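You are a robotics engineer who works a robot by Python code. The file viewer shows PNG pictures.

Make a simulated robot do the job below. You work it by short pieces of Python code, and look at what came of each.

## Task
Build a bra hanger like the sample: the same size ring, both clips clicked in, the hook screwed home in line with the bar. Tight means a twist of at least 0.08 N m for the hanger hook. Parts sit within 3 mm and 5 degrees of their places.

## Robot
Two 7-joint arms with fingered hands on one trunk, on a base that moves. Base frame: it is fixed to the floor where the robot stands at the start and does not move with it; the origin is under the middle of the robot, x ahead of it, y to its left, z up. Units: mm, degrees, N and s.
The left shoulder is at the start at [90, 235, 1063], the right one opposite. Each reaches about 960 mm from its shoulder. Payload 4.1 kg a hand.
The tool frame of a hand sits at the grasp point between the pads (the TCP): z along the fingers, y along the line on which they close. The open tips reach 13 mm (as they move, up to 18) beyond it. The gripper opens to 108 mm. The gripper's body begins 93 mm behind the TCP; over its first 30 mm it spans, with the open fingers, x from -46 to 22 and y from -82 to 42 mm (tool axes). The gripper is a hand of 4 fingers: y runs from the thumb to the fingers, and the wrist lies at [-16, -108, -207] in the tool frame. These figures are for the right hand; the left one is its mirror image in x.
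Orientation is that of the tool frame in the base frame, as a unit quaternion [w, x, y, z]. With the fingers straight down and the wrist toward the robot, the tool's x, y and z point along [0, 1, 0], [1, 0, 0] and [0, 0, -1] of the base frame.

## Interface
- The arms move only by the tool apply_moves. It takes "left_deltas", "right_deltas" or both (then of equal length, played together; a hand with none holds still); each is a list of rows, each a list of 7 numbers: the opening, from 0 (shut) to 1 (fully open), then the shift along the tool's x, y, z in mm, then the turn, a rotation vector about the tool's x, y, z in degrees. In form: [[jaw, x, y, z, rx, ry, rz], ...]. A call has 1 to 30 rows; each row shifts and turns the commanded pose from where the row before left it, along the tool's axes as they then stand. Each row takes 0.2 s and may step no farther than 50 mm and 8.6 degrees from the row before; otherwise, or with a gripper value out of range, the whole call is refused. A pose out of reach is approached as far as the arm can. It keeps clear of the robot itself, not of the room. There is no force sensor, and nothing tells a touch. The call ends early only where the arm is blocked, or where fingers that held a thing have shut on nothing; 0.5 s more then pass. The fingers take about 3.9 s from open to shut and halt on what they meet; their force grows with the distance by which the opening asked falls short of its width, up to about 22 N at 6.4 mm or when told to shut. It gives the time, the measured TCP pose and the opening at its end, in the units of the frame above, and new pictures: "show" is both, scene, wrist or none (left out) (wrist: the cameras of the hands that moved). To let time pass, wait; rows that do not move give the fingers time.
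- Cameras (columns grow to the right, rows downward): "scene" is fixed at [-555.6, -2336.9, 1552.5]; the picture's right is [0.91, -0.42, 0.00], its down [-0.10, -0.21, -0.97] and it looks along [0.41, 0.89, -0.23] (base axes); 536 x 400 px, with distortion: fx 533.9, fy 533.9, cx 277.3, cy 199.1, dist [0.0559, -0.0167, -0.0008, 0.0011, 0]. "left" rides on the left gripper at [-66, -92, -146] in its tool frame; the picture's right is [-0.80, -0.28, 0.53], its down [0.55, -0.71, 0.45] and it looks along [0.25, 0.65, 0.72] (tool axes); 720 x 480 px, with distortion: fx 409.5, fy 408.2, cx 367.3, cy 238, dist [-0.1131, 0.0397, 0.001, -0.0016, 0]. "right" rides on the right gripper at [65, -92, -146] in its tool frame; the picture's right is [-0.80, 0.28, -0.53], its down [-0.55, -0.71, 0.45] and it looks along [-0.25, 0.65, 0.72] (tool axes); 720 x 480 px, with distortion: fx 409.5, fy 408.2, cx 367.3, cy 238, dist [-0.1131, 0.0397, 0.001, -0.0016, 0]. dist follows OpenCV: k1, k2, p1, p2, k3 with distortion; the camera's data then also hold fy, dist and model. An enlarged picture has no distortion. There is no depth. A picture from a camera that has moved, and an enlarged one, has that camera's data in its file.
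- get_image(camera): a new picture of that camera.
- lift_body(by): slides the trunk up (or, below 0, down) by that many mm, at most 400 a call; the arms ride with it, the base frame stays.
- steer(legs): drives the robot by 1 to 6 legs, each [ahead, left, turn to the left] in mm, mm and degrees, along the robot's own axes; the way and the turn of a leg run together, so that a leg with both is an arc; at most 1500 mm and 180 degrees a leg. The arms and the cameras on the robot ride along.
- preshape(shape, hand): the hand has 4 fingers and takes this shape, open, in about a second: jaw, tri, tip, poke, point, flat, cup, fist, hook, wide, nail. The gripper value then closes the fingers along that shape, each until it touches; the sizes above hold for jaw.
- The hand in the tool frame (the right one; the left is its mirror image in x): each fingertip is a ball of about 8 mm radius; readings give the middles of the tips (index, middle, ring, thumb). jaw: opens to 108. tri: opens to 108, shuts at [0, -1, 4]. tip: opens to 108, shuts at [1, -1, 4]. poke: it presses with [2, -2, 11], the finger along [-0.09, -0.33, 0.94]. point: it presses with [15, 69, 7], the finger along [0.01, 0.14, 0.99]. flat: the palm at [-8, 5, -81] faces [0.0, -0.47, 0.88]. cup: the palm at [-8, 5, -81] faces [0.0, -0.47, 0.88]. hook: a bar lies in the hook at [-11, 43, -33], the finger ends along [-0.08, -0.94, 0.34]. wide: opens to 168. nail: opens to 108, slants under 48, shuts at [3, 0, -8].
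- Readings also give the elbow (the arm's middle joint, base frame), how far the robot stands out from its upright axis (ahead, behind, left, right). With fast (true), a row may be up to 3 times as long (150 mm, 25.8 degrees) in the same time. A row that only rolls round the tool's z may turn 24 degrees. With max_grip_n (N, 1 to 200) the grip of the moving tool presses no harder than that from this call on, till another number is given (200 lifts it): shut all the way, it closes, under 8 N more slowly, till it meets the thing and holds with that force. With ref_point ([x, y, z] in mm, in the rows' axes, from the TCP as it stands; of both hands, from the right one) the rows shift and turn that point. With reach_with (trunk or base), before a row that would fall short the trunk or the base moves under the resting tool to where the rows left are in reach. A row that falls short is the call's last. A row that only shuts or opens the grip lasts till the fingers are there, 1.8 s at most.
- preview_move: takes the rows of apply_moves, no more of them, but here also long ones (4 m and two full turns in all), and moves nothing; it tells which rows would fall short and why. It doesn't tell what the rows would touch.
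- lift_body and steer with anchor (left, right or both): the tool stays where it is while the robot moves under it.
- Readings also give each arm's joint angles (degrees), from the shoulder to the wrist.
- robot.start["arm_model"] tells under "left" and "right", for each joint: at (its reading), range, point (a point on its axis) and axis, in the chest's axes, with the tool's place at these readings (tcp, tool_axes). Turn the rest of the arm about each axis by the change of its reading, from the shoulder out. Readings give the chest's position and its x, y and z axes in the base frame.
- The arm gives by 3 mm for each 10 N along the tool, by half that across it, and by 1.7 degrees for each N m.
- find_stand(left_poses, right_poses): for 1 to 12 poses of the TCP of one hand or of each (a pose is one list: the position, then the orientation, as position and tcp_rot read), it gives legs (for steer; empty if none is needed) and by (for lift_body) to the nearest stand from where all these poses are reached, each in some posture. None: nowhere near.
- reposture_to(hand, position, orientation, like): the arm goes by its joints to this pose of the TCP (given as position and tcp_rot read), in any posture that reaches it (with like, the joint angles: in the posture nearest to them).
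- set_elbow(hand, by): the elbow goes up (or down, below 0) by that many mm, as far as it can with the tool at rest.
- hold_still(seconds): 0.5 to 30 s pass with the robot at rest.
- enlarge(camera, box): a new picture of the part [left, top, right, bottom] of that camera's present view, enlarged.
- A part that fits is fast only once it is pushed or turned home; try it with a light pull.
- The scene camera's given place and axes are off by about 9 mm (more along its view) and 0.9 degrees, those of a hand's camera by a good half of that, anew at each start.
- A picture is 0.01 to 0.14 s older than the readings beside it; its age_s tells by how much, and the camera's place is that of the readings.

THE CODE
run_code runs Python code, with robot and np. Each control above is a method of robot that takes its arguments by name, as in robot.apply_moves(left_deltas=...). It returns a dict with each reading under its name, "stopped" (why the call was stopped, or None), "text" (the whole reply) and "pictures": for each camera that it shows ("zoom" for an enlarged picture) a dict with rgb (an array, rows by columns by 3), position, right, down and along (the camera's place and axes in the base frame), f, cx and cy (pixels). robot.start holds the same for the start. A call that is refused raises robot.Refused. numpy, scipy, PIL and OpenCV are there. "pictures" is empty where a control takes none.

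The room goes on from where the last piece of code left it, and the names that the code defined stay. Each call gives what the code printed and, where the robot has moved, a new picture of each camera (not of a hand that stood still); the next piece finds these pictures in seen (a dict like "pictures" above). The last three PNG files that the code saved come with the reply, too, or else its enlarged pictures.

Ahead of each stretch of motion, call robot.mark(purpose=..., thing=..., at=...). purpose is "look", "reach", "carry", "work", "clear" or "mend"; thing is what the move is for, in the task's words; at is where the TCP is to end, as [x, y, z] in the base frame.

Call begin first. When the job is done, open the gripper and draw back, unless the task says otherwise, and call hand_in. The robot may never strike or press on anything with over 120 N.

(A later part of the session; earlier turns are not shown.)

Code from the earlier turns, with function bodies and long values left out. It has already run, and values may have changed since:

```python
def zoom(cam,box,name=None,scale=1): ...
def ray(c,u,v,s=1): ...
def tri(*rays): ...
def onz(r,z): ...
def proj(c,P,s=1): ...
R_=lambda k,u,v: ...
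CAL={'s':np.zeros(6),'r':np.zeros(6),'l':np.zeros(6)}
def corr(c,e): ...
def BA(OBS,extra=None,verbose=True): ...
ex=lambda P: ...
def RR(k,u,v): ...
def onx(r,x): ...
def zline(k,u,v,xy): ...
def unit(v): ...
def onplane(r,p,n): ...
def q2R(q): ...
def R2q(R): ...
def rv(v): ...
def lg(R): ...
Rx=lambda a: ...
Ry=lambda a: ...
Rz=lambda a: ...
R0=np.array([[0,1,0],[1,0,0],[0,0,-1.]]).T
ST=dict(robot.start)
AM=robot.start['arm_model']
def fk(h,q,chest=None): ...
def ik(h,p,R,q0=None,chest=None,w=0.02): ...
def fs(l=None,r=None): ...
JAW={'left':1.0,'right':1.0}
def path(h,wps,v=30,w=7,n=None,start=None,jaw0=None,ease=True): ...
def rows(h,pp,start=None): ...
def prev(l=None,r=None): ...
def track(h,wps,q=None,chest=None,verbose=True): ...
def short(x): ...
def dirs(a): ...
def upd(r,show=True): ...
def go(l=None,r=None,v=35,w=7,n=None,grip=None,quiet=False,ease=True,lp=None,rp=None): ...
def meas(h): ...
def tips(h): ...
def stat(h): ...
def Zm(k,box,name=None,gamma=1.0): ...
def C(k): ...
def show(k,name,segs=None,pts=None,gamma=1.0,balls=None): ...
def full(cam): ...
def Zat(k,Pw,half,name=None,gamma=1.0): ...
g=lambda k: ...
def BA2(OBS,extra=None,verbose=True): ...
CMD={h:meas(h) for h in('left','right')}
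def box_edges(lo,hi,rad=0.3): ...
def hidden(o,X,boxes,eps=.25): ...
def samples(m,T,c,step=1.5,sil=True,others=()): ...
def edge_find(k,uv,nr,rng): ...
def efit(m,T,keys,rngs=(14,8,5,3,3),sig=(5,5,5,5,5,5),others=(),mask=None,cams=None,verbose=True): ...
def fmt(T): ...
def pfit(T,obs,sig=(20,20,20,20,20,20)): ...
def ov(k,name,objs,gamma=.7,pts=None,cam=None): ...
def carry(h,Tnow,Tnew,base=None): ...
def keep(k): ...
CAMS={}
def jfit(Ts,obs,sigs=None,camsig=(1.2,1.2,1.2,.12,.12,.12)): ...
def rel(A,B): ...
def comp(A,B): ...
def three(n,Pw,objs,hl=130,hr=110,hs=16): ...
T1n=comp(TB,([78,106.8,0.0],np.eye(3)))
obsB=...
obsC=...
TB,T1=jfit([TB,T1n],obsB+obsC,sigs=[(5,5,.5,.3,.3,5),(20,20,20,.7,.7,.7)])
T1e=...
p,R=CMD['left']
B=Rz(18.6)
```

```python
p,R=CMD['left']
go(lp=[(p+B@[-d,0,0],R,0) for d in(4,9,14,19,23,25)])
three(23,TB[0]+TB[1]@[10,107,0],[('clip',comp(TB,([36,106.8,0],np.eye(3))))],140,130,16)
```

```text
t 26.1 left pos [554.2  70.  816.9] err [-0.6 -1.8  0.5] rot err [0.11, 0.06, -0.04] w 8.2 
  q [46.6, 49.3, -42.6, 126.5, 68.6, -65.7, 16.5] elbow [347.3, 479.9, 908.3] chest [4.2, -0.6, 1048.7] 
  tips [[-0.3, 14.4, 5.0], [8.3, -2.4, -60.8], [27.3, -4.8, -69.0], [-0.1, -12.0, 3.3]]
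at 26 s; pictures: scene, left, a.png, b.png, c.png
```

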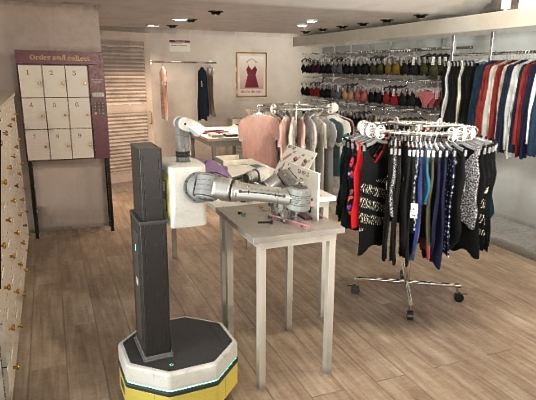

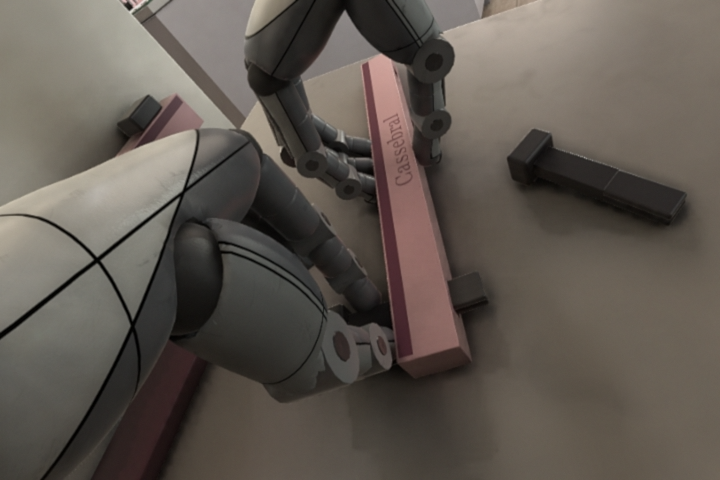

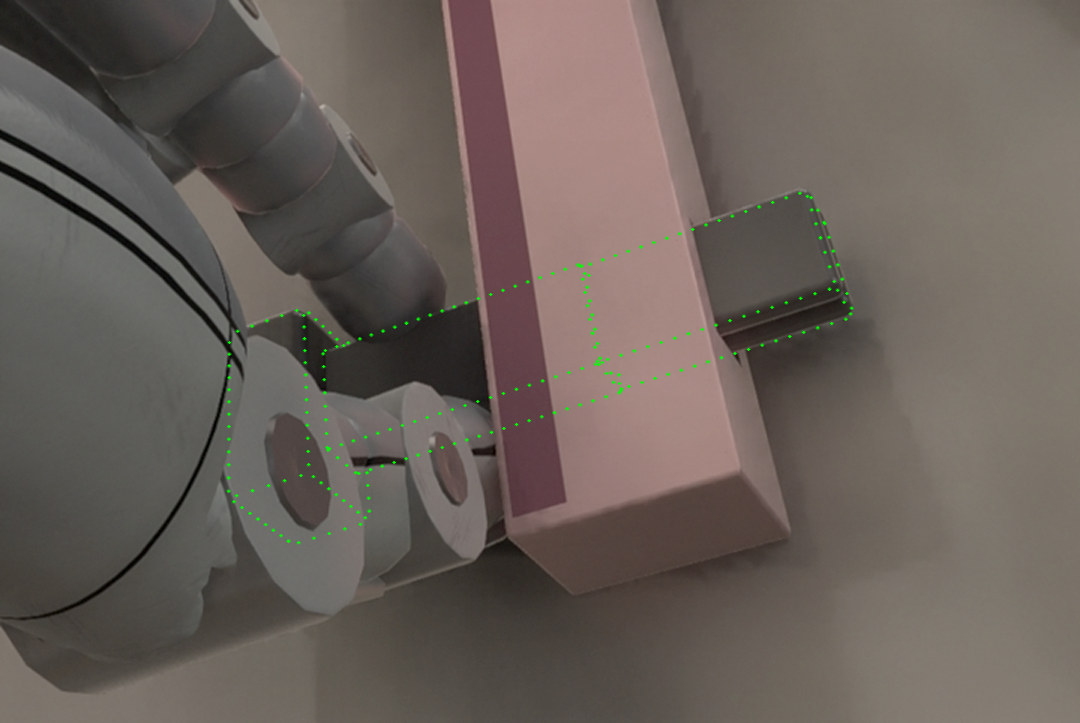

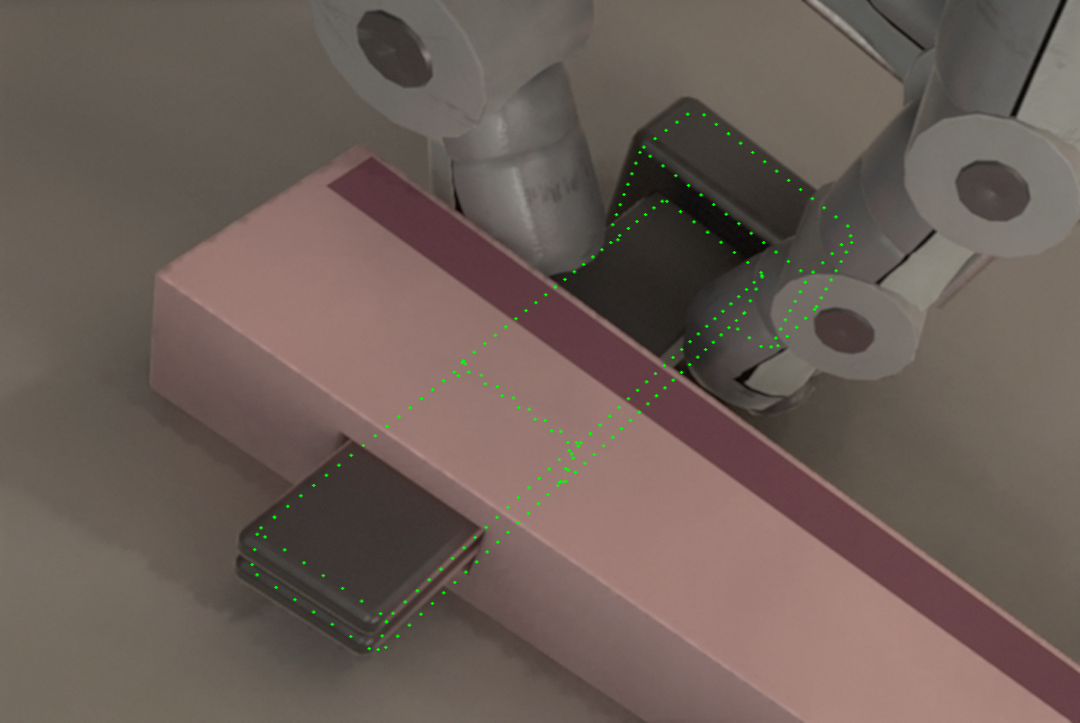

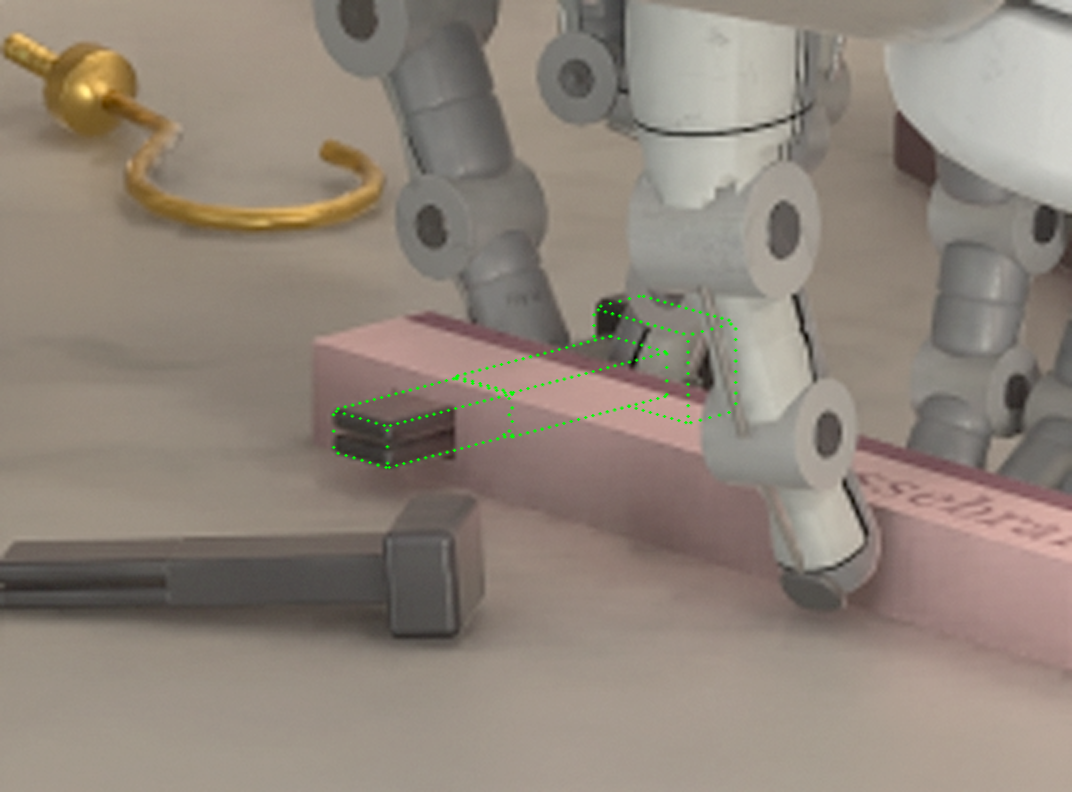

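```python
OFF={'left':np.array([0,-1.7,.6]),'right':np.array([.8,-.6,2.5])}
def tipmodel(h,w):
    s=1 if h=='left' else -1;y=w/2+7.5
    return np.array([-0.6*s,y-.3,4.2]),np.array([s*np.interp(y,[8,12,22,31,60],[-.8,-.3,1.5,3.3,6.9]),-y-.3,2.9])
def pinch_pose(h,pi,pt,lean=0,w=None):
    pi=np.array(pi,float);pt=np.array(pt,float)
    ww=np.linalg.norm(pi-pt)-15 if w is None else w
    i,t=tipmodel(h,ww);a=unit(i-t);b=unit(np.array([0,0,1.])-a*a[2]);A=np.stack([np.cross(a,b),a,b],1)
    a2=unit(pi-pt);b2=unit(np.array([0,0,-1.])+a2*a2[2]);b2=rv(a2*lean)@b2;Bm=np.stack([np.cross(a2,b2),a2,b2],1)
    R=Bm@A.T
    return (pi+pt)/2-R@(i+t)/2-OFF[h],R,ww/108
TBf=(np.array([565.1,-40.7,812.6]),Rz(18.6))
bw=lambda x,y,z,T=None:(T or TBf)[0]+(T or TBf)[1]@np.array([x,y,z],float)
pp,Rp,jp=pinch_pose('left',bw(47.7+6+6,112.5,-1),bw(-12.8-6-5,123.5,-1),lean=-22)
print(pp,Rp[:,2],jp)
p,R=CMD['left']
robot.mark(purpose='reach',thing='first clip',at=pp.tolist())
W=[(p+B@[1,0,3],R,0.3),(p+[0,3,28],R,0.36,15),(pp+[0,0,28],Rp,jp),(pp,Rp,jp,10)]
print(short(prev(l=W)))
go(l=W,w=7.5)
Zat('r24',bw(15,110,0),150);show('r24','a.png',gamma=.7,balls=tips('left')[[0,3]])
Zat('s24',bw(15,110,0),16);show('s24','b.png',gamma=.8)
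```

```text
[544.9  78.1 815.1] [ 0.1 -0.4 -0.9] 0.6409392067261398
every row is in reach
STOPPED stopped in row 16 (left hand): the arm was blocked; the commanded pose is now the measured one
time_s: 31.5
left_position: [549.7, 79.2, 848.4]
left_tcp_rot: [0.125, 0.787, 0.598, -0.09]
left_width: 61.4
left_shape: tip
left_fingertips: [[-0.4, 38.1, 4.3], [9.0, -4.1, -50.5], [27.4, -7.6, -60.2], [3.8, -39.5, 3.1]]
left_joint angles: [43.1, 47.0, -43.0, 137.7, 39.6, -82.1, 70.8]
left_elbow: [335.8, 470.1, 878.7]
right_position: [563.3, -35.9, 814.8]
right_tcp_rot: [0.011, 0.56, 0.828, 0.016]
right_width: 24.4
right_shape: jaw
right_fingertips: [[9.1, 18.8, 3.6], [-10.1, 19.2, 4.2], [-26.5, 16.9, 0.5], [-1.1, -18.0, 1.9]]
right_joint angles: [72.7, 48.0, -63.4, 115.1, -127.7, 74.6, -118.5]
right_elbow: [424.4, -425.7, 1029.5]
left joints allow a turn about the tool's z of: [240.0, -90.0]
trunk travel left (down, up): [-556.0, 384.0]
robot x, y, heading: [1.8, 0.2, 0.1]
stands out: [627.0, 289.0, 551.0, 493.0]
chest position: [4.2, -0.1, 1049.3]
chest axes: [[1.0, -0.0002, -0.0041], [0.0002, 1.0, -0.0002], [0.0041, 0.0002, 1.0]]
stopped in row 16 (left hand): the arm was blocked; the commanded pose is now the measured one
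t 31.5 left pos [549.7  79.2 848.4] err [ 4.8  1.1 33.3] rot err [5.08, -5.69, -29.29] w 61.4 
  q [43.1, 47.0, -43.0, 137.7, 39.6, -82.1, 70.8] elbow [335.8, 470.1, 878.7] chest [4.2, -0.1, 1049.3] 
  tips [[-0.4, 38.1, 4.3], [9.0, -4.1, -50.5], [27.4, -7.6, -60.2], [3.8, -39.5, 3.1]]
at 32 s; pictures: scene, left, a.png, b.png
```

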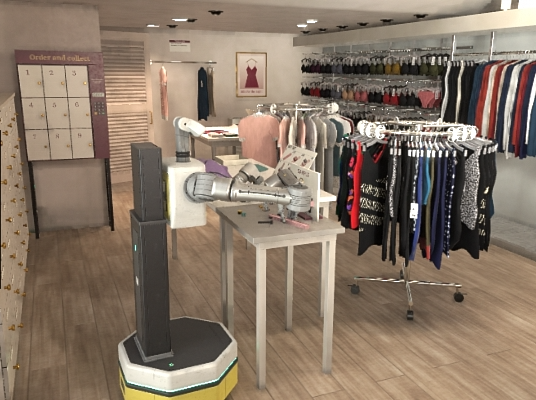

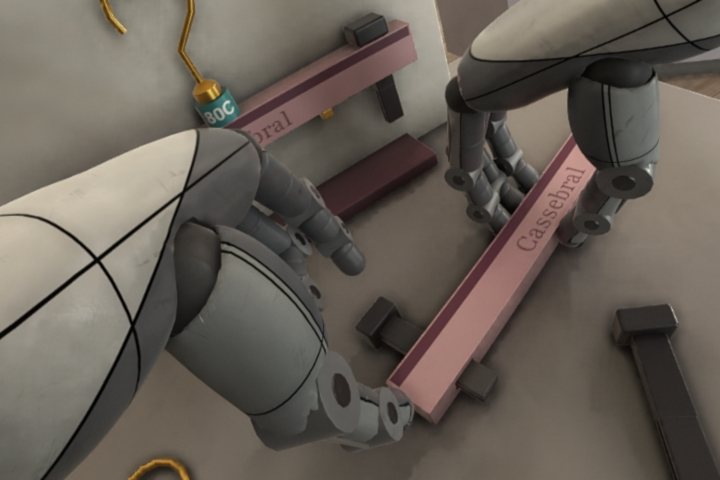

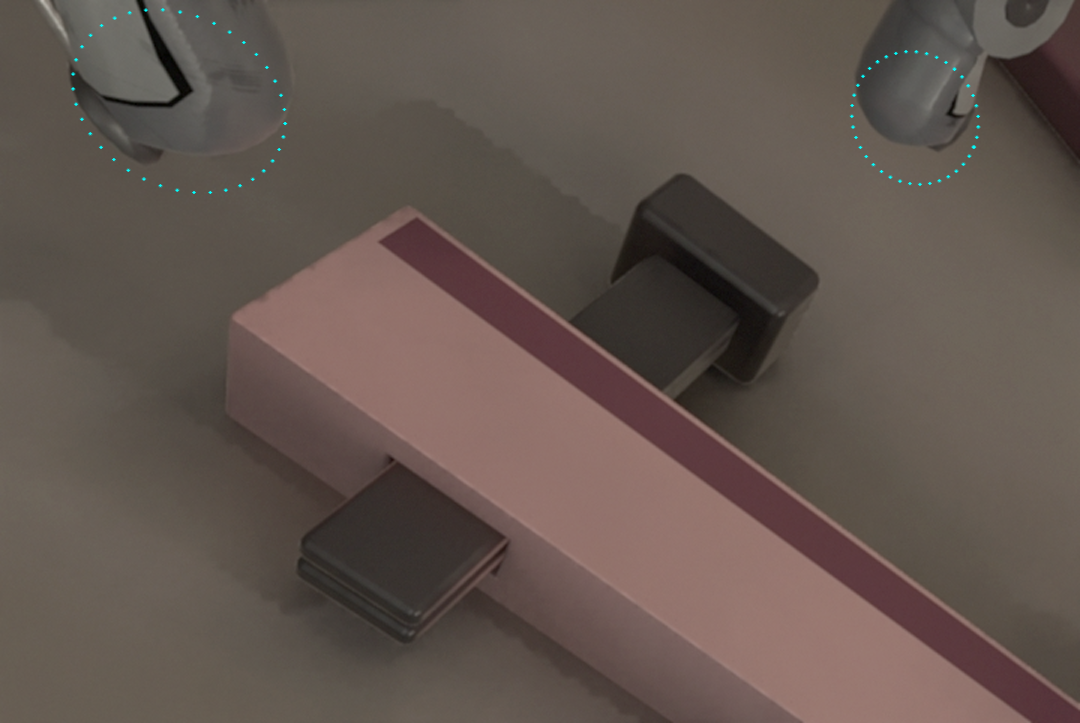

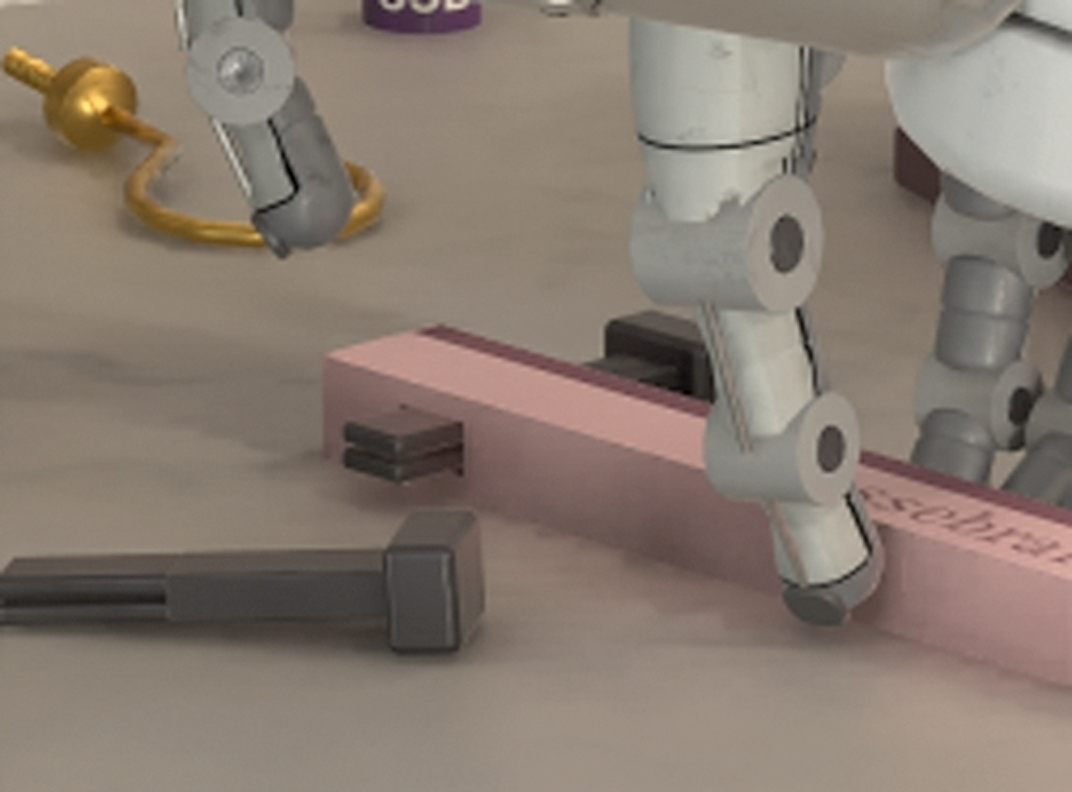

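```python
CMD['left']=meas('left');JAW['left']=0.57;OFF['left']=np.zeros(3)
Zm('s25',[195,160,300,238],'a.png')
Zm('s26',[225,180,295,232],'b.png')
cs=corr(robot.start['pictures']['scene'],CAL['s']);cl=corr(robot.start['pictures']['left'],CAL['l'])
z0={'position':cs['position'],'right':cs['right'],'down':cs['down'],'along':cs['along'],'f':1909.6,'cx':276.2,'cy':158.8}
for zz in(740,760,780,800,820):
    print(zz,'cream near-left',onz(ray(z0,22,167),zz),onz(ray(z0,56,192),zz),'far right',onz(ray(z0,486,150),zz),'block',onz(RR('s1',257,338),zz),onz(RR('s1',425,324),zz),'edge from left cam',onz(ray(cl,338,255),zz),onz(ray(cl,362,380),zz))
a,b,c,d=fk('left',ST['left_joint angles']);print(c)
```

```text
740 cream near-left [401.7 787.1 740. ] [401.8 600.4 740. ] far right [1216.9  579.3  740. ] block [597.2 680.6 740. ] [669.3 675.6 740. ] edge from left cam [962.4 401.4 740. ] [751.7 425.3 740. ]
760 cream near-left [378. 710. 760.] [378.  527.9 760. ] far right [1173.1  507.2  760. ] block [568.7 606.1 760. ] [639.  601.3 760. ] edge from left cam [944.4 392.  760. ] [742.6 414.8 760. ]
780 cream near-left [354.3 632.8 780. ] [354.3 455.3 780. ] far right [1129.2  435.2  780. ] block [540.1 531.6 780. ] [608.6 526.9 780. ] edge from left cam [926.4 382.6 780. ] [733.5 404.4 780. ]
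800 cream near-left [330.5 555.7 800. ] [330.6 382.8 800. ] far right [1085.3  363.2  800. ] block [511.5 457.1 800. ] [578.3 452.5 800. ] edge from left cam [908.4 373.1 800. ] [724.4 393.9 800. ]
820 cream near-left [306.8 478.5 820. ] [306.8 310.3 820. ] far right [1041.5  291.2  820. ] block [483.  382.6 820. ] [548.  378.1 820. ] edge from left cam [890.3 363.7 820. ] [715.3 383.5 820. ]
[[  70.   165.7 1049.6]
 [  84.8  237.5 1055.2]
 [ 153.   313.6 1002.4]
 [ 336.1  470.8  881.7]
 [ 374.6  372.7  914. ]
 [ 444.4  184.5 1033.8]
 [ 476.9  162.8  995.1]]
at 32 s; pictures: a.png, b.png
```

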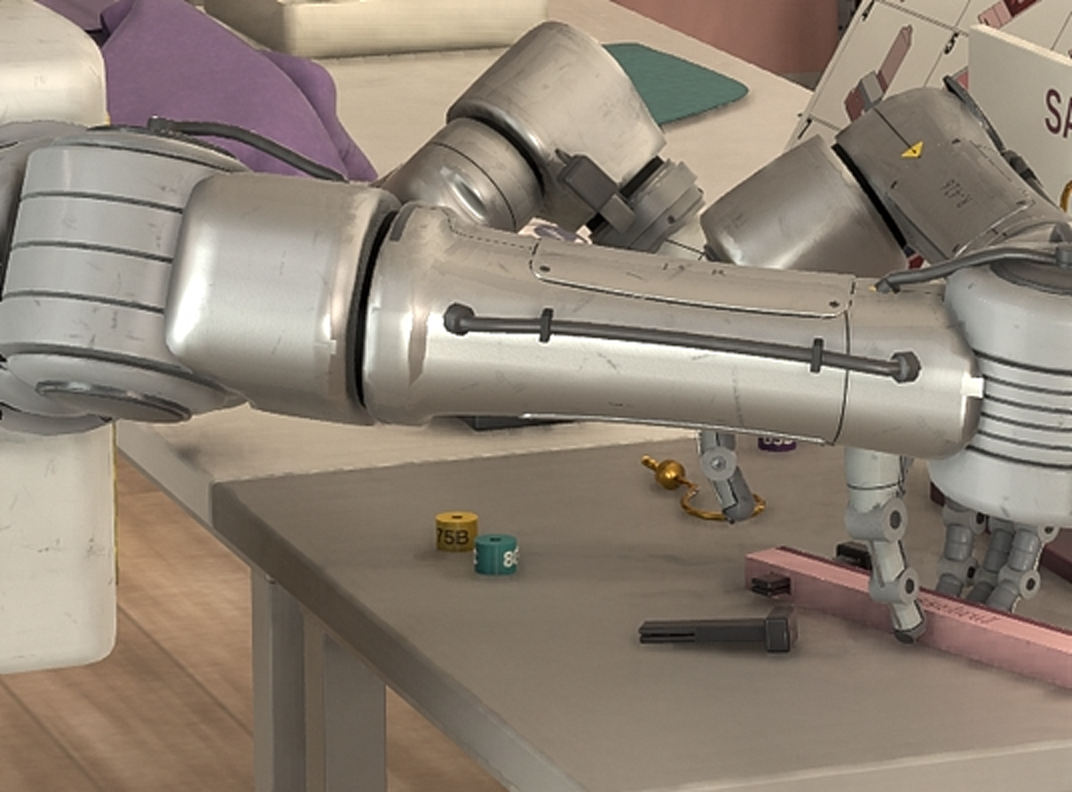

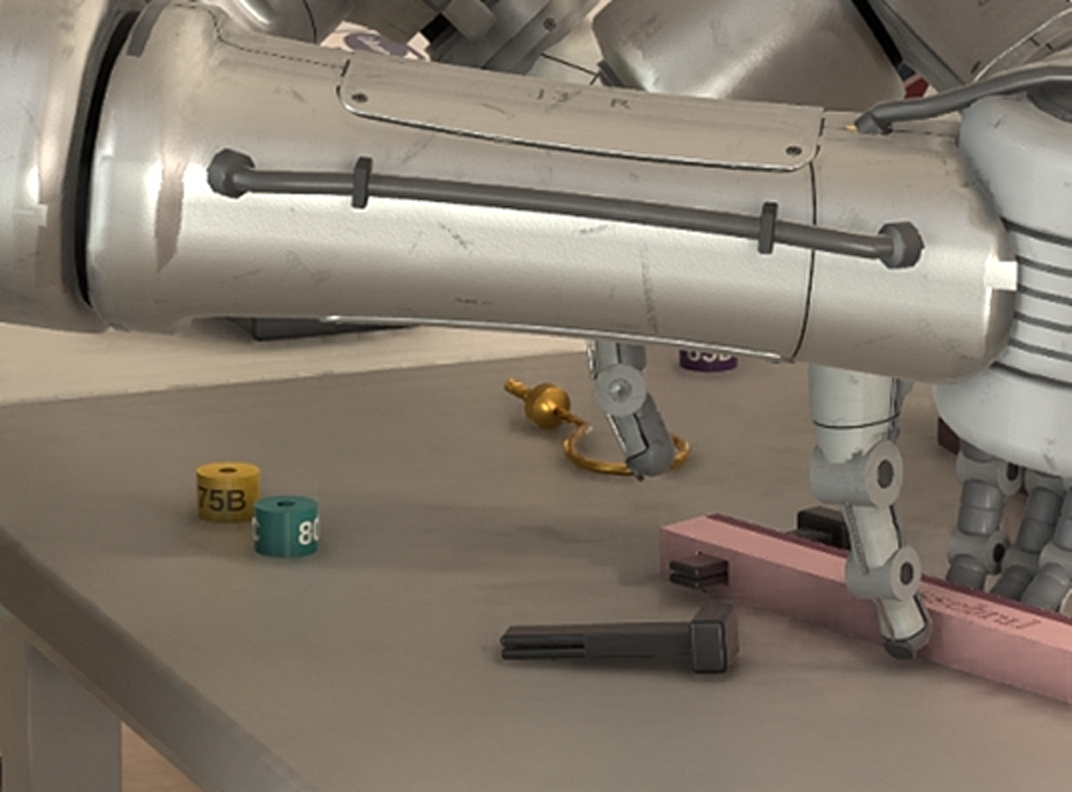

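```python
def jac(h,q,chest=None):
    p,R,pts,axs=fk(h,q,chest)
    return np.concatenate([np.cross(axs,p-pts).T*np.pi/180,axs.T*3]),p,R,pts
def step(h,q,pt,Rt,chest=None):
    rg=np.array(AM[h]['range']);q=np.array(q,float)
    for it in range(8):
        J,p,R,pts=jac(h,q,chest);e=np.concatenate([pt-p,3*lg(Rt@R.T)])
        if np.linalg.norm(e)<.05: break
        dq=J.T@np.linalg.solve(J@J.T+1e-3*np.eye(6),e)
        bad=((q+dq<rg[:,0]+2)|(q+dq>rg[:,1]-2))
        if bad.any():
            d0=np.where(bad,np.clip(q+dq,rg[:,0]+2,rg[:,1]-2)-q,0);J2=J*~bad
            dq=d0+J2.T@np.linalg.solve(J2@J2.T+.3*np.eye(6),e-J@d0)
        q=np.clip(q+dq,rg[:,0]+2,rg[:,1]-2)
    return q,np.linalg.norm(e)
def sim(h,wps,q=None,dch=(0,0,0),verbose=True,up=0):
    q=np.array(ST[h+'_joint angles'] if q is None else q,float);c0=np.array(ST['chest position']);s=fk(h,q,c0)[:2]
    for t in np.linspace(0,1,8)[1:]: q,_=step(h,q,*s,c0+t*np.array(dch))
    ch=c0+np.array(dch);z0=fk(h,q,ch)[2][3][2]
    for it in range(200 if up else 0):
        J,_,_,pts=jac(h,q,ch);nv=np.linalg.svd(J)[2][-1]
        if (pts[3][2]-z0)/up>=1: break
        sg=np.sign((fk(h,q+.1*nv,ch)[2][3][2]-pts[3][2])*up);q,_=step(h,q+sg*nv,*s,ch)
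    if verbose: print(h,'start',np.round(q),'elbow',np.round(fk(h,q,ch)[2][3]))
    for a in wps:
        lo=1e9;em=0
        for p,R,j in path(h,[a[:2]],v=30,w=7,start=s): q,e=step(h,q,p,R,ch);lo=min(lo,fk(h,q,ch)[2][3][2]);em=max(em,e)
        s=(np.array(a[0],float),a[1]);pts=fk(h,q,ch)[2]
        if verbose: print(' ',np.round(a[0]),np.round(q),'err %.0f'%em,'elbow',np.round(pts[3]),'min z %.0f'%lo,'wrist',np.round(pts[5]))
    return q
for dch,u in(((0,0,0),0),((0,0,0),130),((0,0,100),60),((-100,0,100),60)):
    print(dch,u);sim('left',[(pp+[0,0,28],Rp),(pp,Rp),([520,150,900],R0),([560,-30,815],Rz(18)@R0),([560,-30,815],Rz(-40)@R0),([540,0,900],Rz(-20)@Ry(-50)@R0),([409,163,815],Rz(-60)@R0),([555,280,815],Rz(7)@Rx(45)@R0),([510,-30,890],Rz(20)@Rx(-45)@R0),([510,-30,890],Rz(-40)@Rx(-45)@R0)],dch=dch,up=u)
```

```text
(0, 0, 0) 0
left start [ 43.  47. -43. 138.  40. -82.  71.] elbow [336. 471. 882.]
  [545.  78. 843.] [  43.   38.  -46.  139.   27. -104.   99.] err 0 elbow [351. 421. 848.] min z 848 wrist [ 418.  141. 1030.]
  [545.  78. 815.] [  40.   38.  -49.  137.   23. -101.   98.] err 0 elbow [337. 425. 834.] min z 834 wrist [ 418.  141. 1002.]
  [520 150 900] [  55.   48.  -41.  142.   51. -113.   81.] err 8 elbow [378. 460. 943.] min z 847 wrist [ 425.  165. 1110.]
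  [560 -30 815] [  73.   26.  -73.  119.   43. -113.  116.] err 5 elbow [459. 290. 971.] min z 946 wrist [ 452.  -48. 1022.]
  [560 -30 815] [ 72.  42. -75. 124.  46. -69.  63.] err 0 elbow [ 437.  390. 1006.] min z 973 wrist [ 488.   52. 1022.]
  [540   0 900] [ 51.  40. -79. 136. -30. -83.  86.] err 0 elbow [376. 418. 880.] min z 880 wrist [331.  93. 950.]
  [409 163 815] [ 110.   78. -145.  142.   -3.  -12.   87.] err 15 elbow [ 290.  528. 1217.] min z 888 wrist [ 379.  277. 1009.]
  [555 280 815] [ 119.   40. -144.  133.   57.  -79.  111.] err 36 elbow [ 417.  307. 1265.] min z 1218 wrist [464. 133. 973.]
  [510 -30 890] [  91.   49. -105.  142.   14.  -75.  170.] err 13 elbow [ 434.  399. 1122.] min z 1122 wrist [ 367.   81. 1022.]
  [510 -30 890] [  97.   58. -113.  116.    6.    9.  138.] err 8 elbow [ 401.  442. 1163.] min z 1135 wrist [ 529.  160. 1025.]
(0, 0, 0) 130
left start [ 62.  62. -69. 138.  38. -64.  89.] elbow [ 351.  513. 1013.]
  [545.  78. 843.] [ 61.  54. -68. 141.  34. -89. 118.] err 0 elbow [378. 476. 979.] min z 979 wrist [ 418.  141. 1030.]
  [545.  78. 815.] [ 58.  53. -70. 139.  29. -87. 118.] err 0 elbow [372. 476. 960.] min z 960 wrist [ 418.  141. 1002.]
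  [520 150 900] [  55.   48.  -41.  142.   51. -113.   81.] err 8 elbow [378. 460. 943.] min z 920 wrist [ 425.  165. 1110.]
  [560 -30 815] [  73.   26.  -73.  119.   43. -113.  116.] err 5 elbow [459. 290. 971.] min z 946 wrist [ 452.  -48. 1022.]
  [560 -30 815] [ 72.  42. -75. 124.  46. -69.  63.] err 0 elbow [ 437.  390. 1006.] min z 973 wrist [ 488.   52. 1022.]
  [540   0 900] [ 51.  40. -79. 136. -30. -83.  86.] err 0 elbow [376. 418. 880.] min z 880 wrist [331.  93. 950.]
  [409 163 815] [ 110.   78. -145.  142.   -3.  -12.   87.] err 15 elbow [ 290.  528. 1217.] min z 888 wrist [ 379.  277. 1009.]
  [555 280 815] [ 119.   40. -144.  133.   57.  -79.  111.] err 36 elbow [ 417.  307. 1265.] min z 1218 wrist [464. 133. 973.]
  [510 -30 890] [  91.   49. -105.  142.   14.  -75.  170.] err 13 elbow [ 434.  399. 1122.] min z 1122 wrist [ 367.   81. 1022.]
  [510 -30 890] [  97.   58. -113.  116.    6.    9.  138.] err 8 elbow [ 401.  442. 1163.] min z 1135 wrist [ 529.  160. 1025.]
(0, 0, 100) 60
left start [ 42.  52. -62. 132.  25. -65.  78.] elbow [314. 496. 987.]
  [545.  78. 843.] [ 38.  42. -59. 133.  16. -89. 103.] err 0 elbow [315. 449. 932.] min z 932 wrist [ 418.  141. 1030.]
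  [545.  78. 815.] [ 35.  42. -61. 130.  12. -85. 103.] err 0 elbow [303. 449. 920.] min z 920 wrist [ 418.  141. 1002.]
  [520 150 900] [ 49.  53. -60. 142.  33. -99.  86.] err 0 elbow [ 343.  490. 1024.] min z 933 wrist [ 412.  166. 1107.]
  [560 -30 815] [  56.   19.  -72.  111.   23. -111.  105.] err 0 elbow [410. 283. 955.] min z 955 wrist [ 452.  -48. 1022.]
  [560 -30 815] [ 60.  37. -77. 118.  34. -65.  60.] err 0 elbow [ 414.  385. 1020.] min z 958 wrist [ 488.   52. 1022.]
  [540   0 900] [ 33.  36. -74. 124. -45. -68.  85.] err 0 elbow [293. 419. 888.] min z 888 wrist [331.  93. 950.]
  [409 163 815] [  76.   75. -119.  142.   10.  -29.   64.] err 1 elbow [ 306.  552. 1190.] min z 897 wrist [ 369.  265. 1022.]
  [555 280 815] [  93.   44. -129.  125.   45.  -95.  106.] err 0 elbow [ 446.  374. 1215.] min z 1197 wrist [464. 133. 973.]
  [510 -30 890] [  71.   43. -102.  136.   -0.  -80.  163.] err 0 elbow [ 426.  406. 1087.] min z 1087 wrist [ 354.   81. 1025.]
  [510 -30 890] [  81.   53. -108.  110.   -3.    7.  137.] err 0 elbow [ 414.  443. 1169.] min z 1093 wrist [ 529.  160. 1025.]
(-100, 0, 100) 60
left start [ 49.  49. -61. 115.  35. -56.  70.] elbow [ 255.  468. 1008.]
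  [545.  78. 843.] [ 45.  41. -58. 116.  23. -78.  98.] err 0 elbow [254. 431. 961.] min z 961 wrist [ 418.  141. 1030.]
  [545.  78. 815.] [ 43.  40. -59. 114.  20. -75.  98.] err 0 elbow [246. 429. 948.] min z 948 wrist [ 418.  141. 1002.]
  [520 150 900] [ 56.  52. -61. 124.  37. -88.  79.] err 0 elbow [ 271.  472. 1050.] min z 961 wrist [ 412.  166. 1107.]
  [560 -30 815] [ 62.  19. -71.  94.  27. -97.  98.] err 0 elbow [333. 270. 992.] min z 992 wrist [ 452.  -48. 1022.]
  [560 -30 815] [ 65.  34. -76. 100.  44. -56.  48.] err 0 elbow [ 334.  357. 1041.] min z 993 wrist [ 488.   52. 1022.]
  [540   0 900] [ 33.  31. -61. 110. -38. -53.  81.] err 0 elbow [203. 393. 879.] min z 879 wrist [331.  93. 950.]
  [409 163 815] [  71.   71. -100.  130.   43.  -28.   37.] err 0 elbow [ 225.  539. 1166.] min z 889 wrist [ 369.  265. 1022.]
  [555 280 815] [  72.   46.  -99.  105.   33. -100.   77.] err 0 elbow [ 324.  416. 1103.] min z 1103 wrist [464. 133. 973.]
  [510 -30 890] [ 50.  37. -70. 121.   7. -72. 131.] err 0 elbow [275. 405. 967.] min z 967 wrist [ 354.   81. 1025.]
  [510 -30 890] [ 104.   37. -136.   99.   69.   28.   85.] err 0 elbow [ 352.  318. 1274.] min z 973 wrist [ 529.  160. 1025.]
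at 32 s; pictures: none, as the robot has not moved
```

```python
keep('lf');keep('rf')
TBf,=jfit([TBf],[(0,'r24','Ltf',411,204),(0,'r24','Lbf',231,317),(0,'r24','Lbb',225,412),(0,'s24','Lbf',322,355),(0,'s24','Ltf',432,324),(0,'s24','Lbb',322,457),(0,'lf','Ltf',386,382),(0,'lf','Lbf',428,414),(0,'rf','Rtf',580,436)],sigs=[(3,3,.5,.3,.3,3)])
robot.mark(purpose='mend',thing='left elbow clear of the table',at=CMD['left'][0].tolist())
r=upd(robot.set_elbow(hand='left',by=150));print(r['text'].split('\n')[-1]);stat('left')
pp,Rp,jp=pinch_pose('left',bw(47.7+6+6,112.5,-1),bw(-12.8-6-5,124,-1),lean=-22)
sim('left',[(pp+[0,0,28],Rp),(pp,Rp)])
if ST['left_elbow'][2]>990:
    robot.mark(purpose='reach',thing='first clip',at=pp.tolist())
    go(l=[(pp+[0,0,26],Rp,jp),(pp,Rp,jp,10)],w=7.5)
    Zat('r25',bw(15,110,0),150);show('r25','a.png',gamma=.7)
    Zat('s27',bw(15,110,0),16);show('s27','b.png',gamma=.8)
    Zat('l25',bw(15,110,0),150);show('l25','c.png',gamma=.7)
    print((tips('left')[[0,3]]-TBf[0])@TBf[1])
```

```text
res [('s24', 'Ltf', [3.2, 1.3]), ('lf', 'Ltf', [-2.6, 1.0])] rms 0.82
p [566.06, -41.25, 812.61] yaw,pitch,roll [18.44, -0.29, -0.08]
chest axes: [[1.0, 0.0001, -0.0043], [-0.0001, 1.0, -0.0005], [0.0043, 0.0005, 1.0]]
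t 33.0 left pos [549.5  79.4 848.5] err [-0.2  0.2  0.1] rot err [0.0, 0.0, 0.0] w 61.9 
  q [65.7, 63.7, -73.5, 138.3, 36.9, -61.0, 91.5] elbow [351.6, 512.9, 1031.4] chest [4.3, 0.3, 1048.9] 
  tips [[-0.4, 38.1, 4.3], [9.0, -4.1, -50.5], [27.4, -7.6, -60.2], [3.8, -39.5, 3.1]]
left start [ 66.  64. -74. 138.  37. -61.  92.] elbow [ 354.  514. 1033.]
  [546.  76. 844.] [ 64.  55. -72. 140.  34. -86. 121.] err 0 elbow [ 382.  478. 1000.] min z 1000 wrist [ 419.  140. 1030.]
  [546.  76. 816.] [ 62.  54. -75. 139.  29. -84. 121.] err 0 elbow [378. 477. 980.] min z 980 wrist [ 419.  140. 1002.]
t 35.2 left pos [546.1  76.1 817.3] err [-0.  -0.   1.7] rot err [0.15, -0.18, -0.03] w 69.9 
  q [61.7, 54.5, -74.6, 139.8, 28.8, -85.1, 121.3] elbow [379.4, 476.0, 981.8] chest [4.3, 0.1, 1049.3] 
  tips [[0.3, 40.9, 3.8], [9.0, -4.1, -50.5], [27.4, -7.6, -60.2], [4.4, -41.8, 2.3]]
[[ 58.9 113.5   0.9]
 [-23.3 123.9   1.2]]
at 35 s; pictures: scene, left, a.png, b.png, c.png
```

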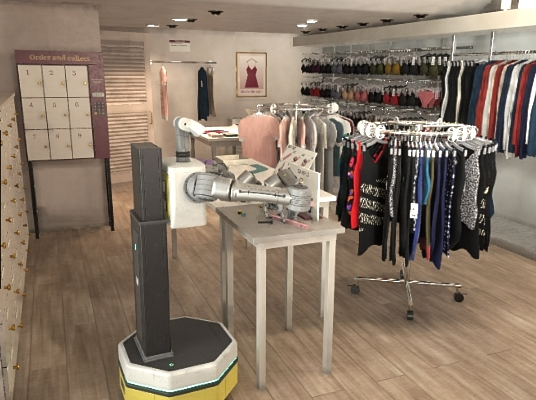

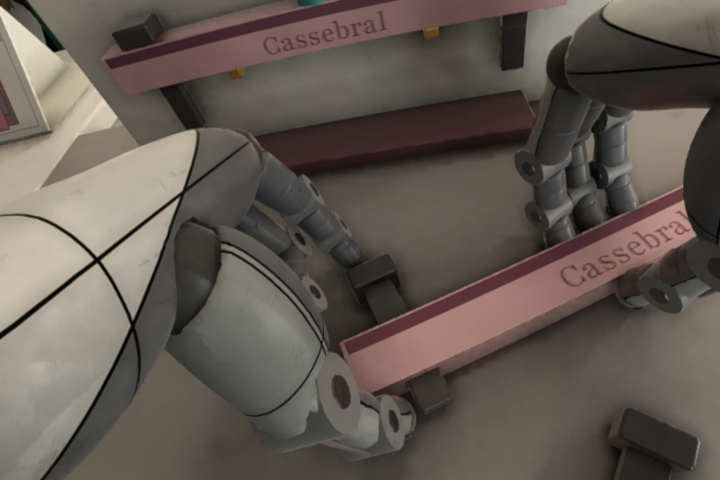

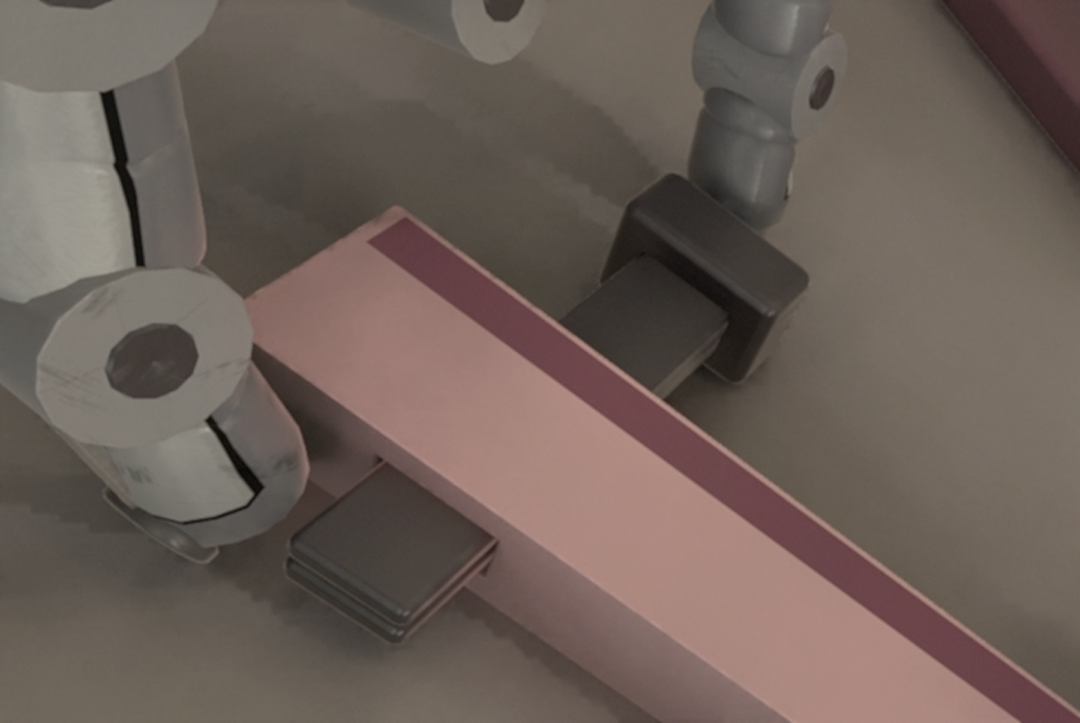

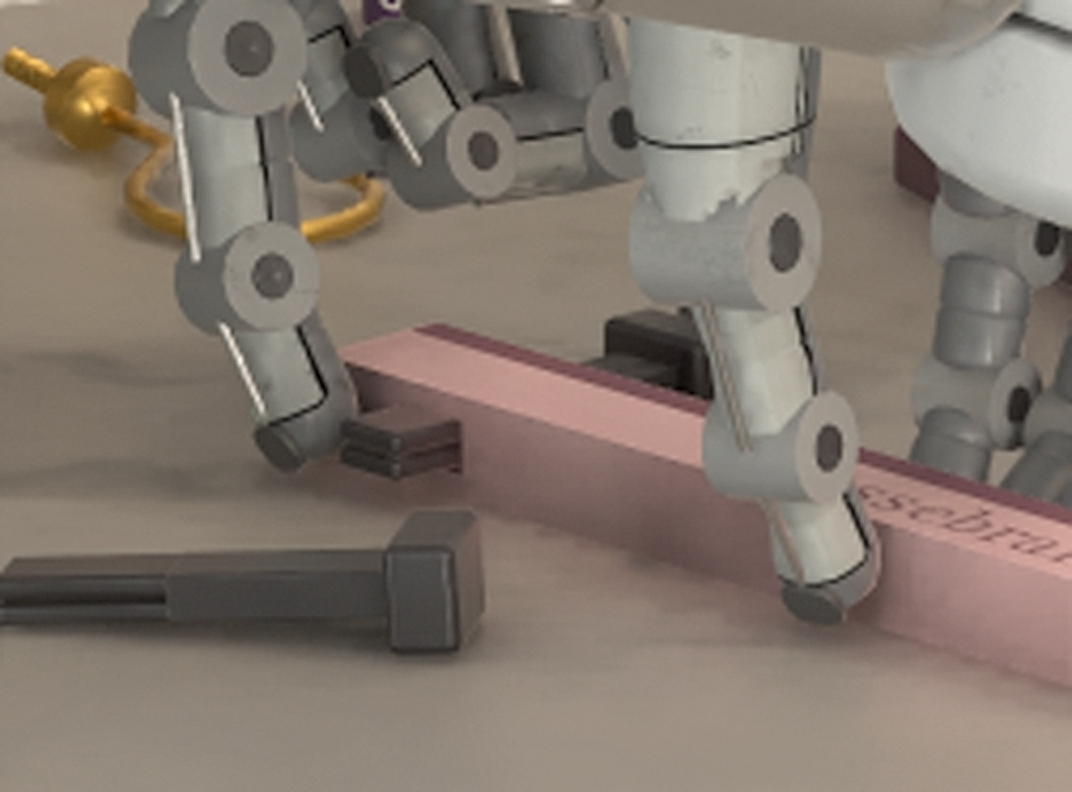

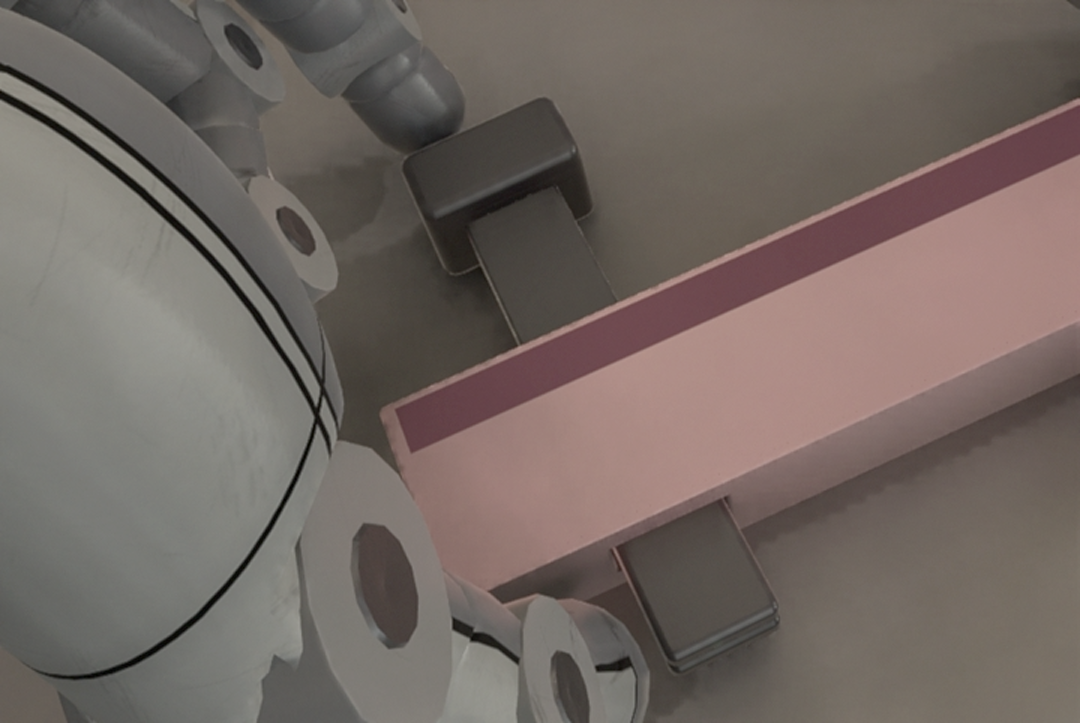

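```python
loc=lambda p:TBf[1].T@(p-TBf[0])
print('index',loc(tri(RR('l25',420,103),RR('r25',740,178))[0]),'thumb',loc(tri(RR('l25',585,665),RR('r25',222,460),RR('s27',312,418))[0]))
OFF['left']=np.array([0,0,1.2])
pl=[]
for xi,xt in[(57,-21.5),(52,-20.3),(47,-20),(42,-20),(37,-20),(33,-20),(31,-19.5)]:
    pl.append(pinch_pose('left',bw(xi,111.5,-2.2),bw(xt,122,-2.2),lean=-22))
pl.append((pl[-1][0],pl[-1][1],0.2))
robot.mark(purpose='work',thing='first clip',at=pl[-1][0].tolist())
go(lp=pl,grip=9)
Zat('r26',bw(5,110,0),130);show('r26','a.png',gamma=.7)
Zat('s28',bw(15,110,0),16);show('s28','b.png',gamma=.8)
Zat('l26',bw(5,110,0),130);show('l26','c.png',gamma=.7)
print((tips('left')[[0,3]]-TBf[0])@TBf[1])
```

```text
index [ 48.  110.8  15. ] thumb [-23.7 122.    3.3]
t 42.3 left pos [535.8  71.8 814.2] err [ 1.  -0.1  1.5] rot err [0.16, 0.06, 0.07] w 34.9 
  q [61.0, 55.0, -75.0, 140.9, 27.8, -82.9, 118.7] elbow [374.2, 482.9, 980.8] chest [4.0, -0.0, 1049.4] 
  tips [[0.4, 22.4, 4.9], [9.6, -1.9, -63.7], [27.3, -4.8, -70.6], [2.3, -28.9, 3.4]]
[[ 29.  112.2  -2.9]
 [-21.4 121.8  -2.4]]
at 45 s; pictures: scene, left, a.png, b.png, c.png
```

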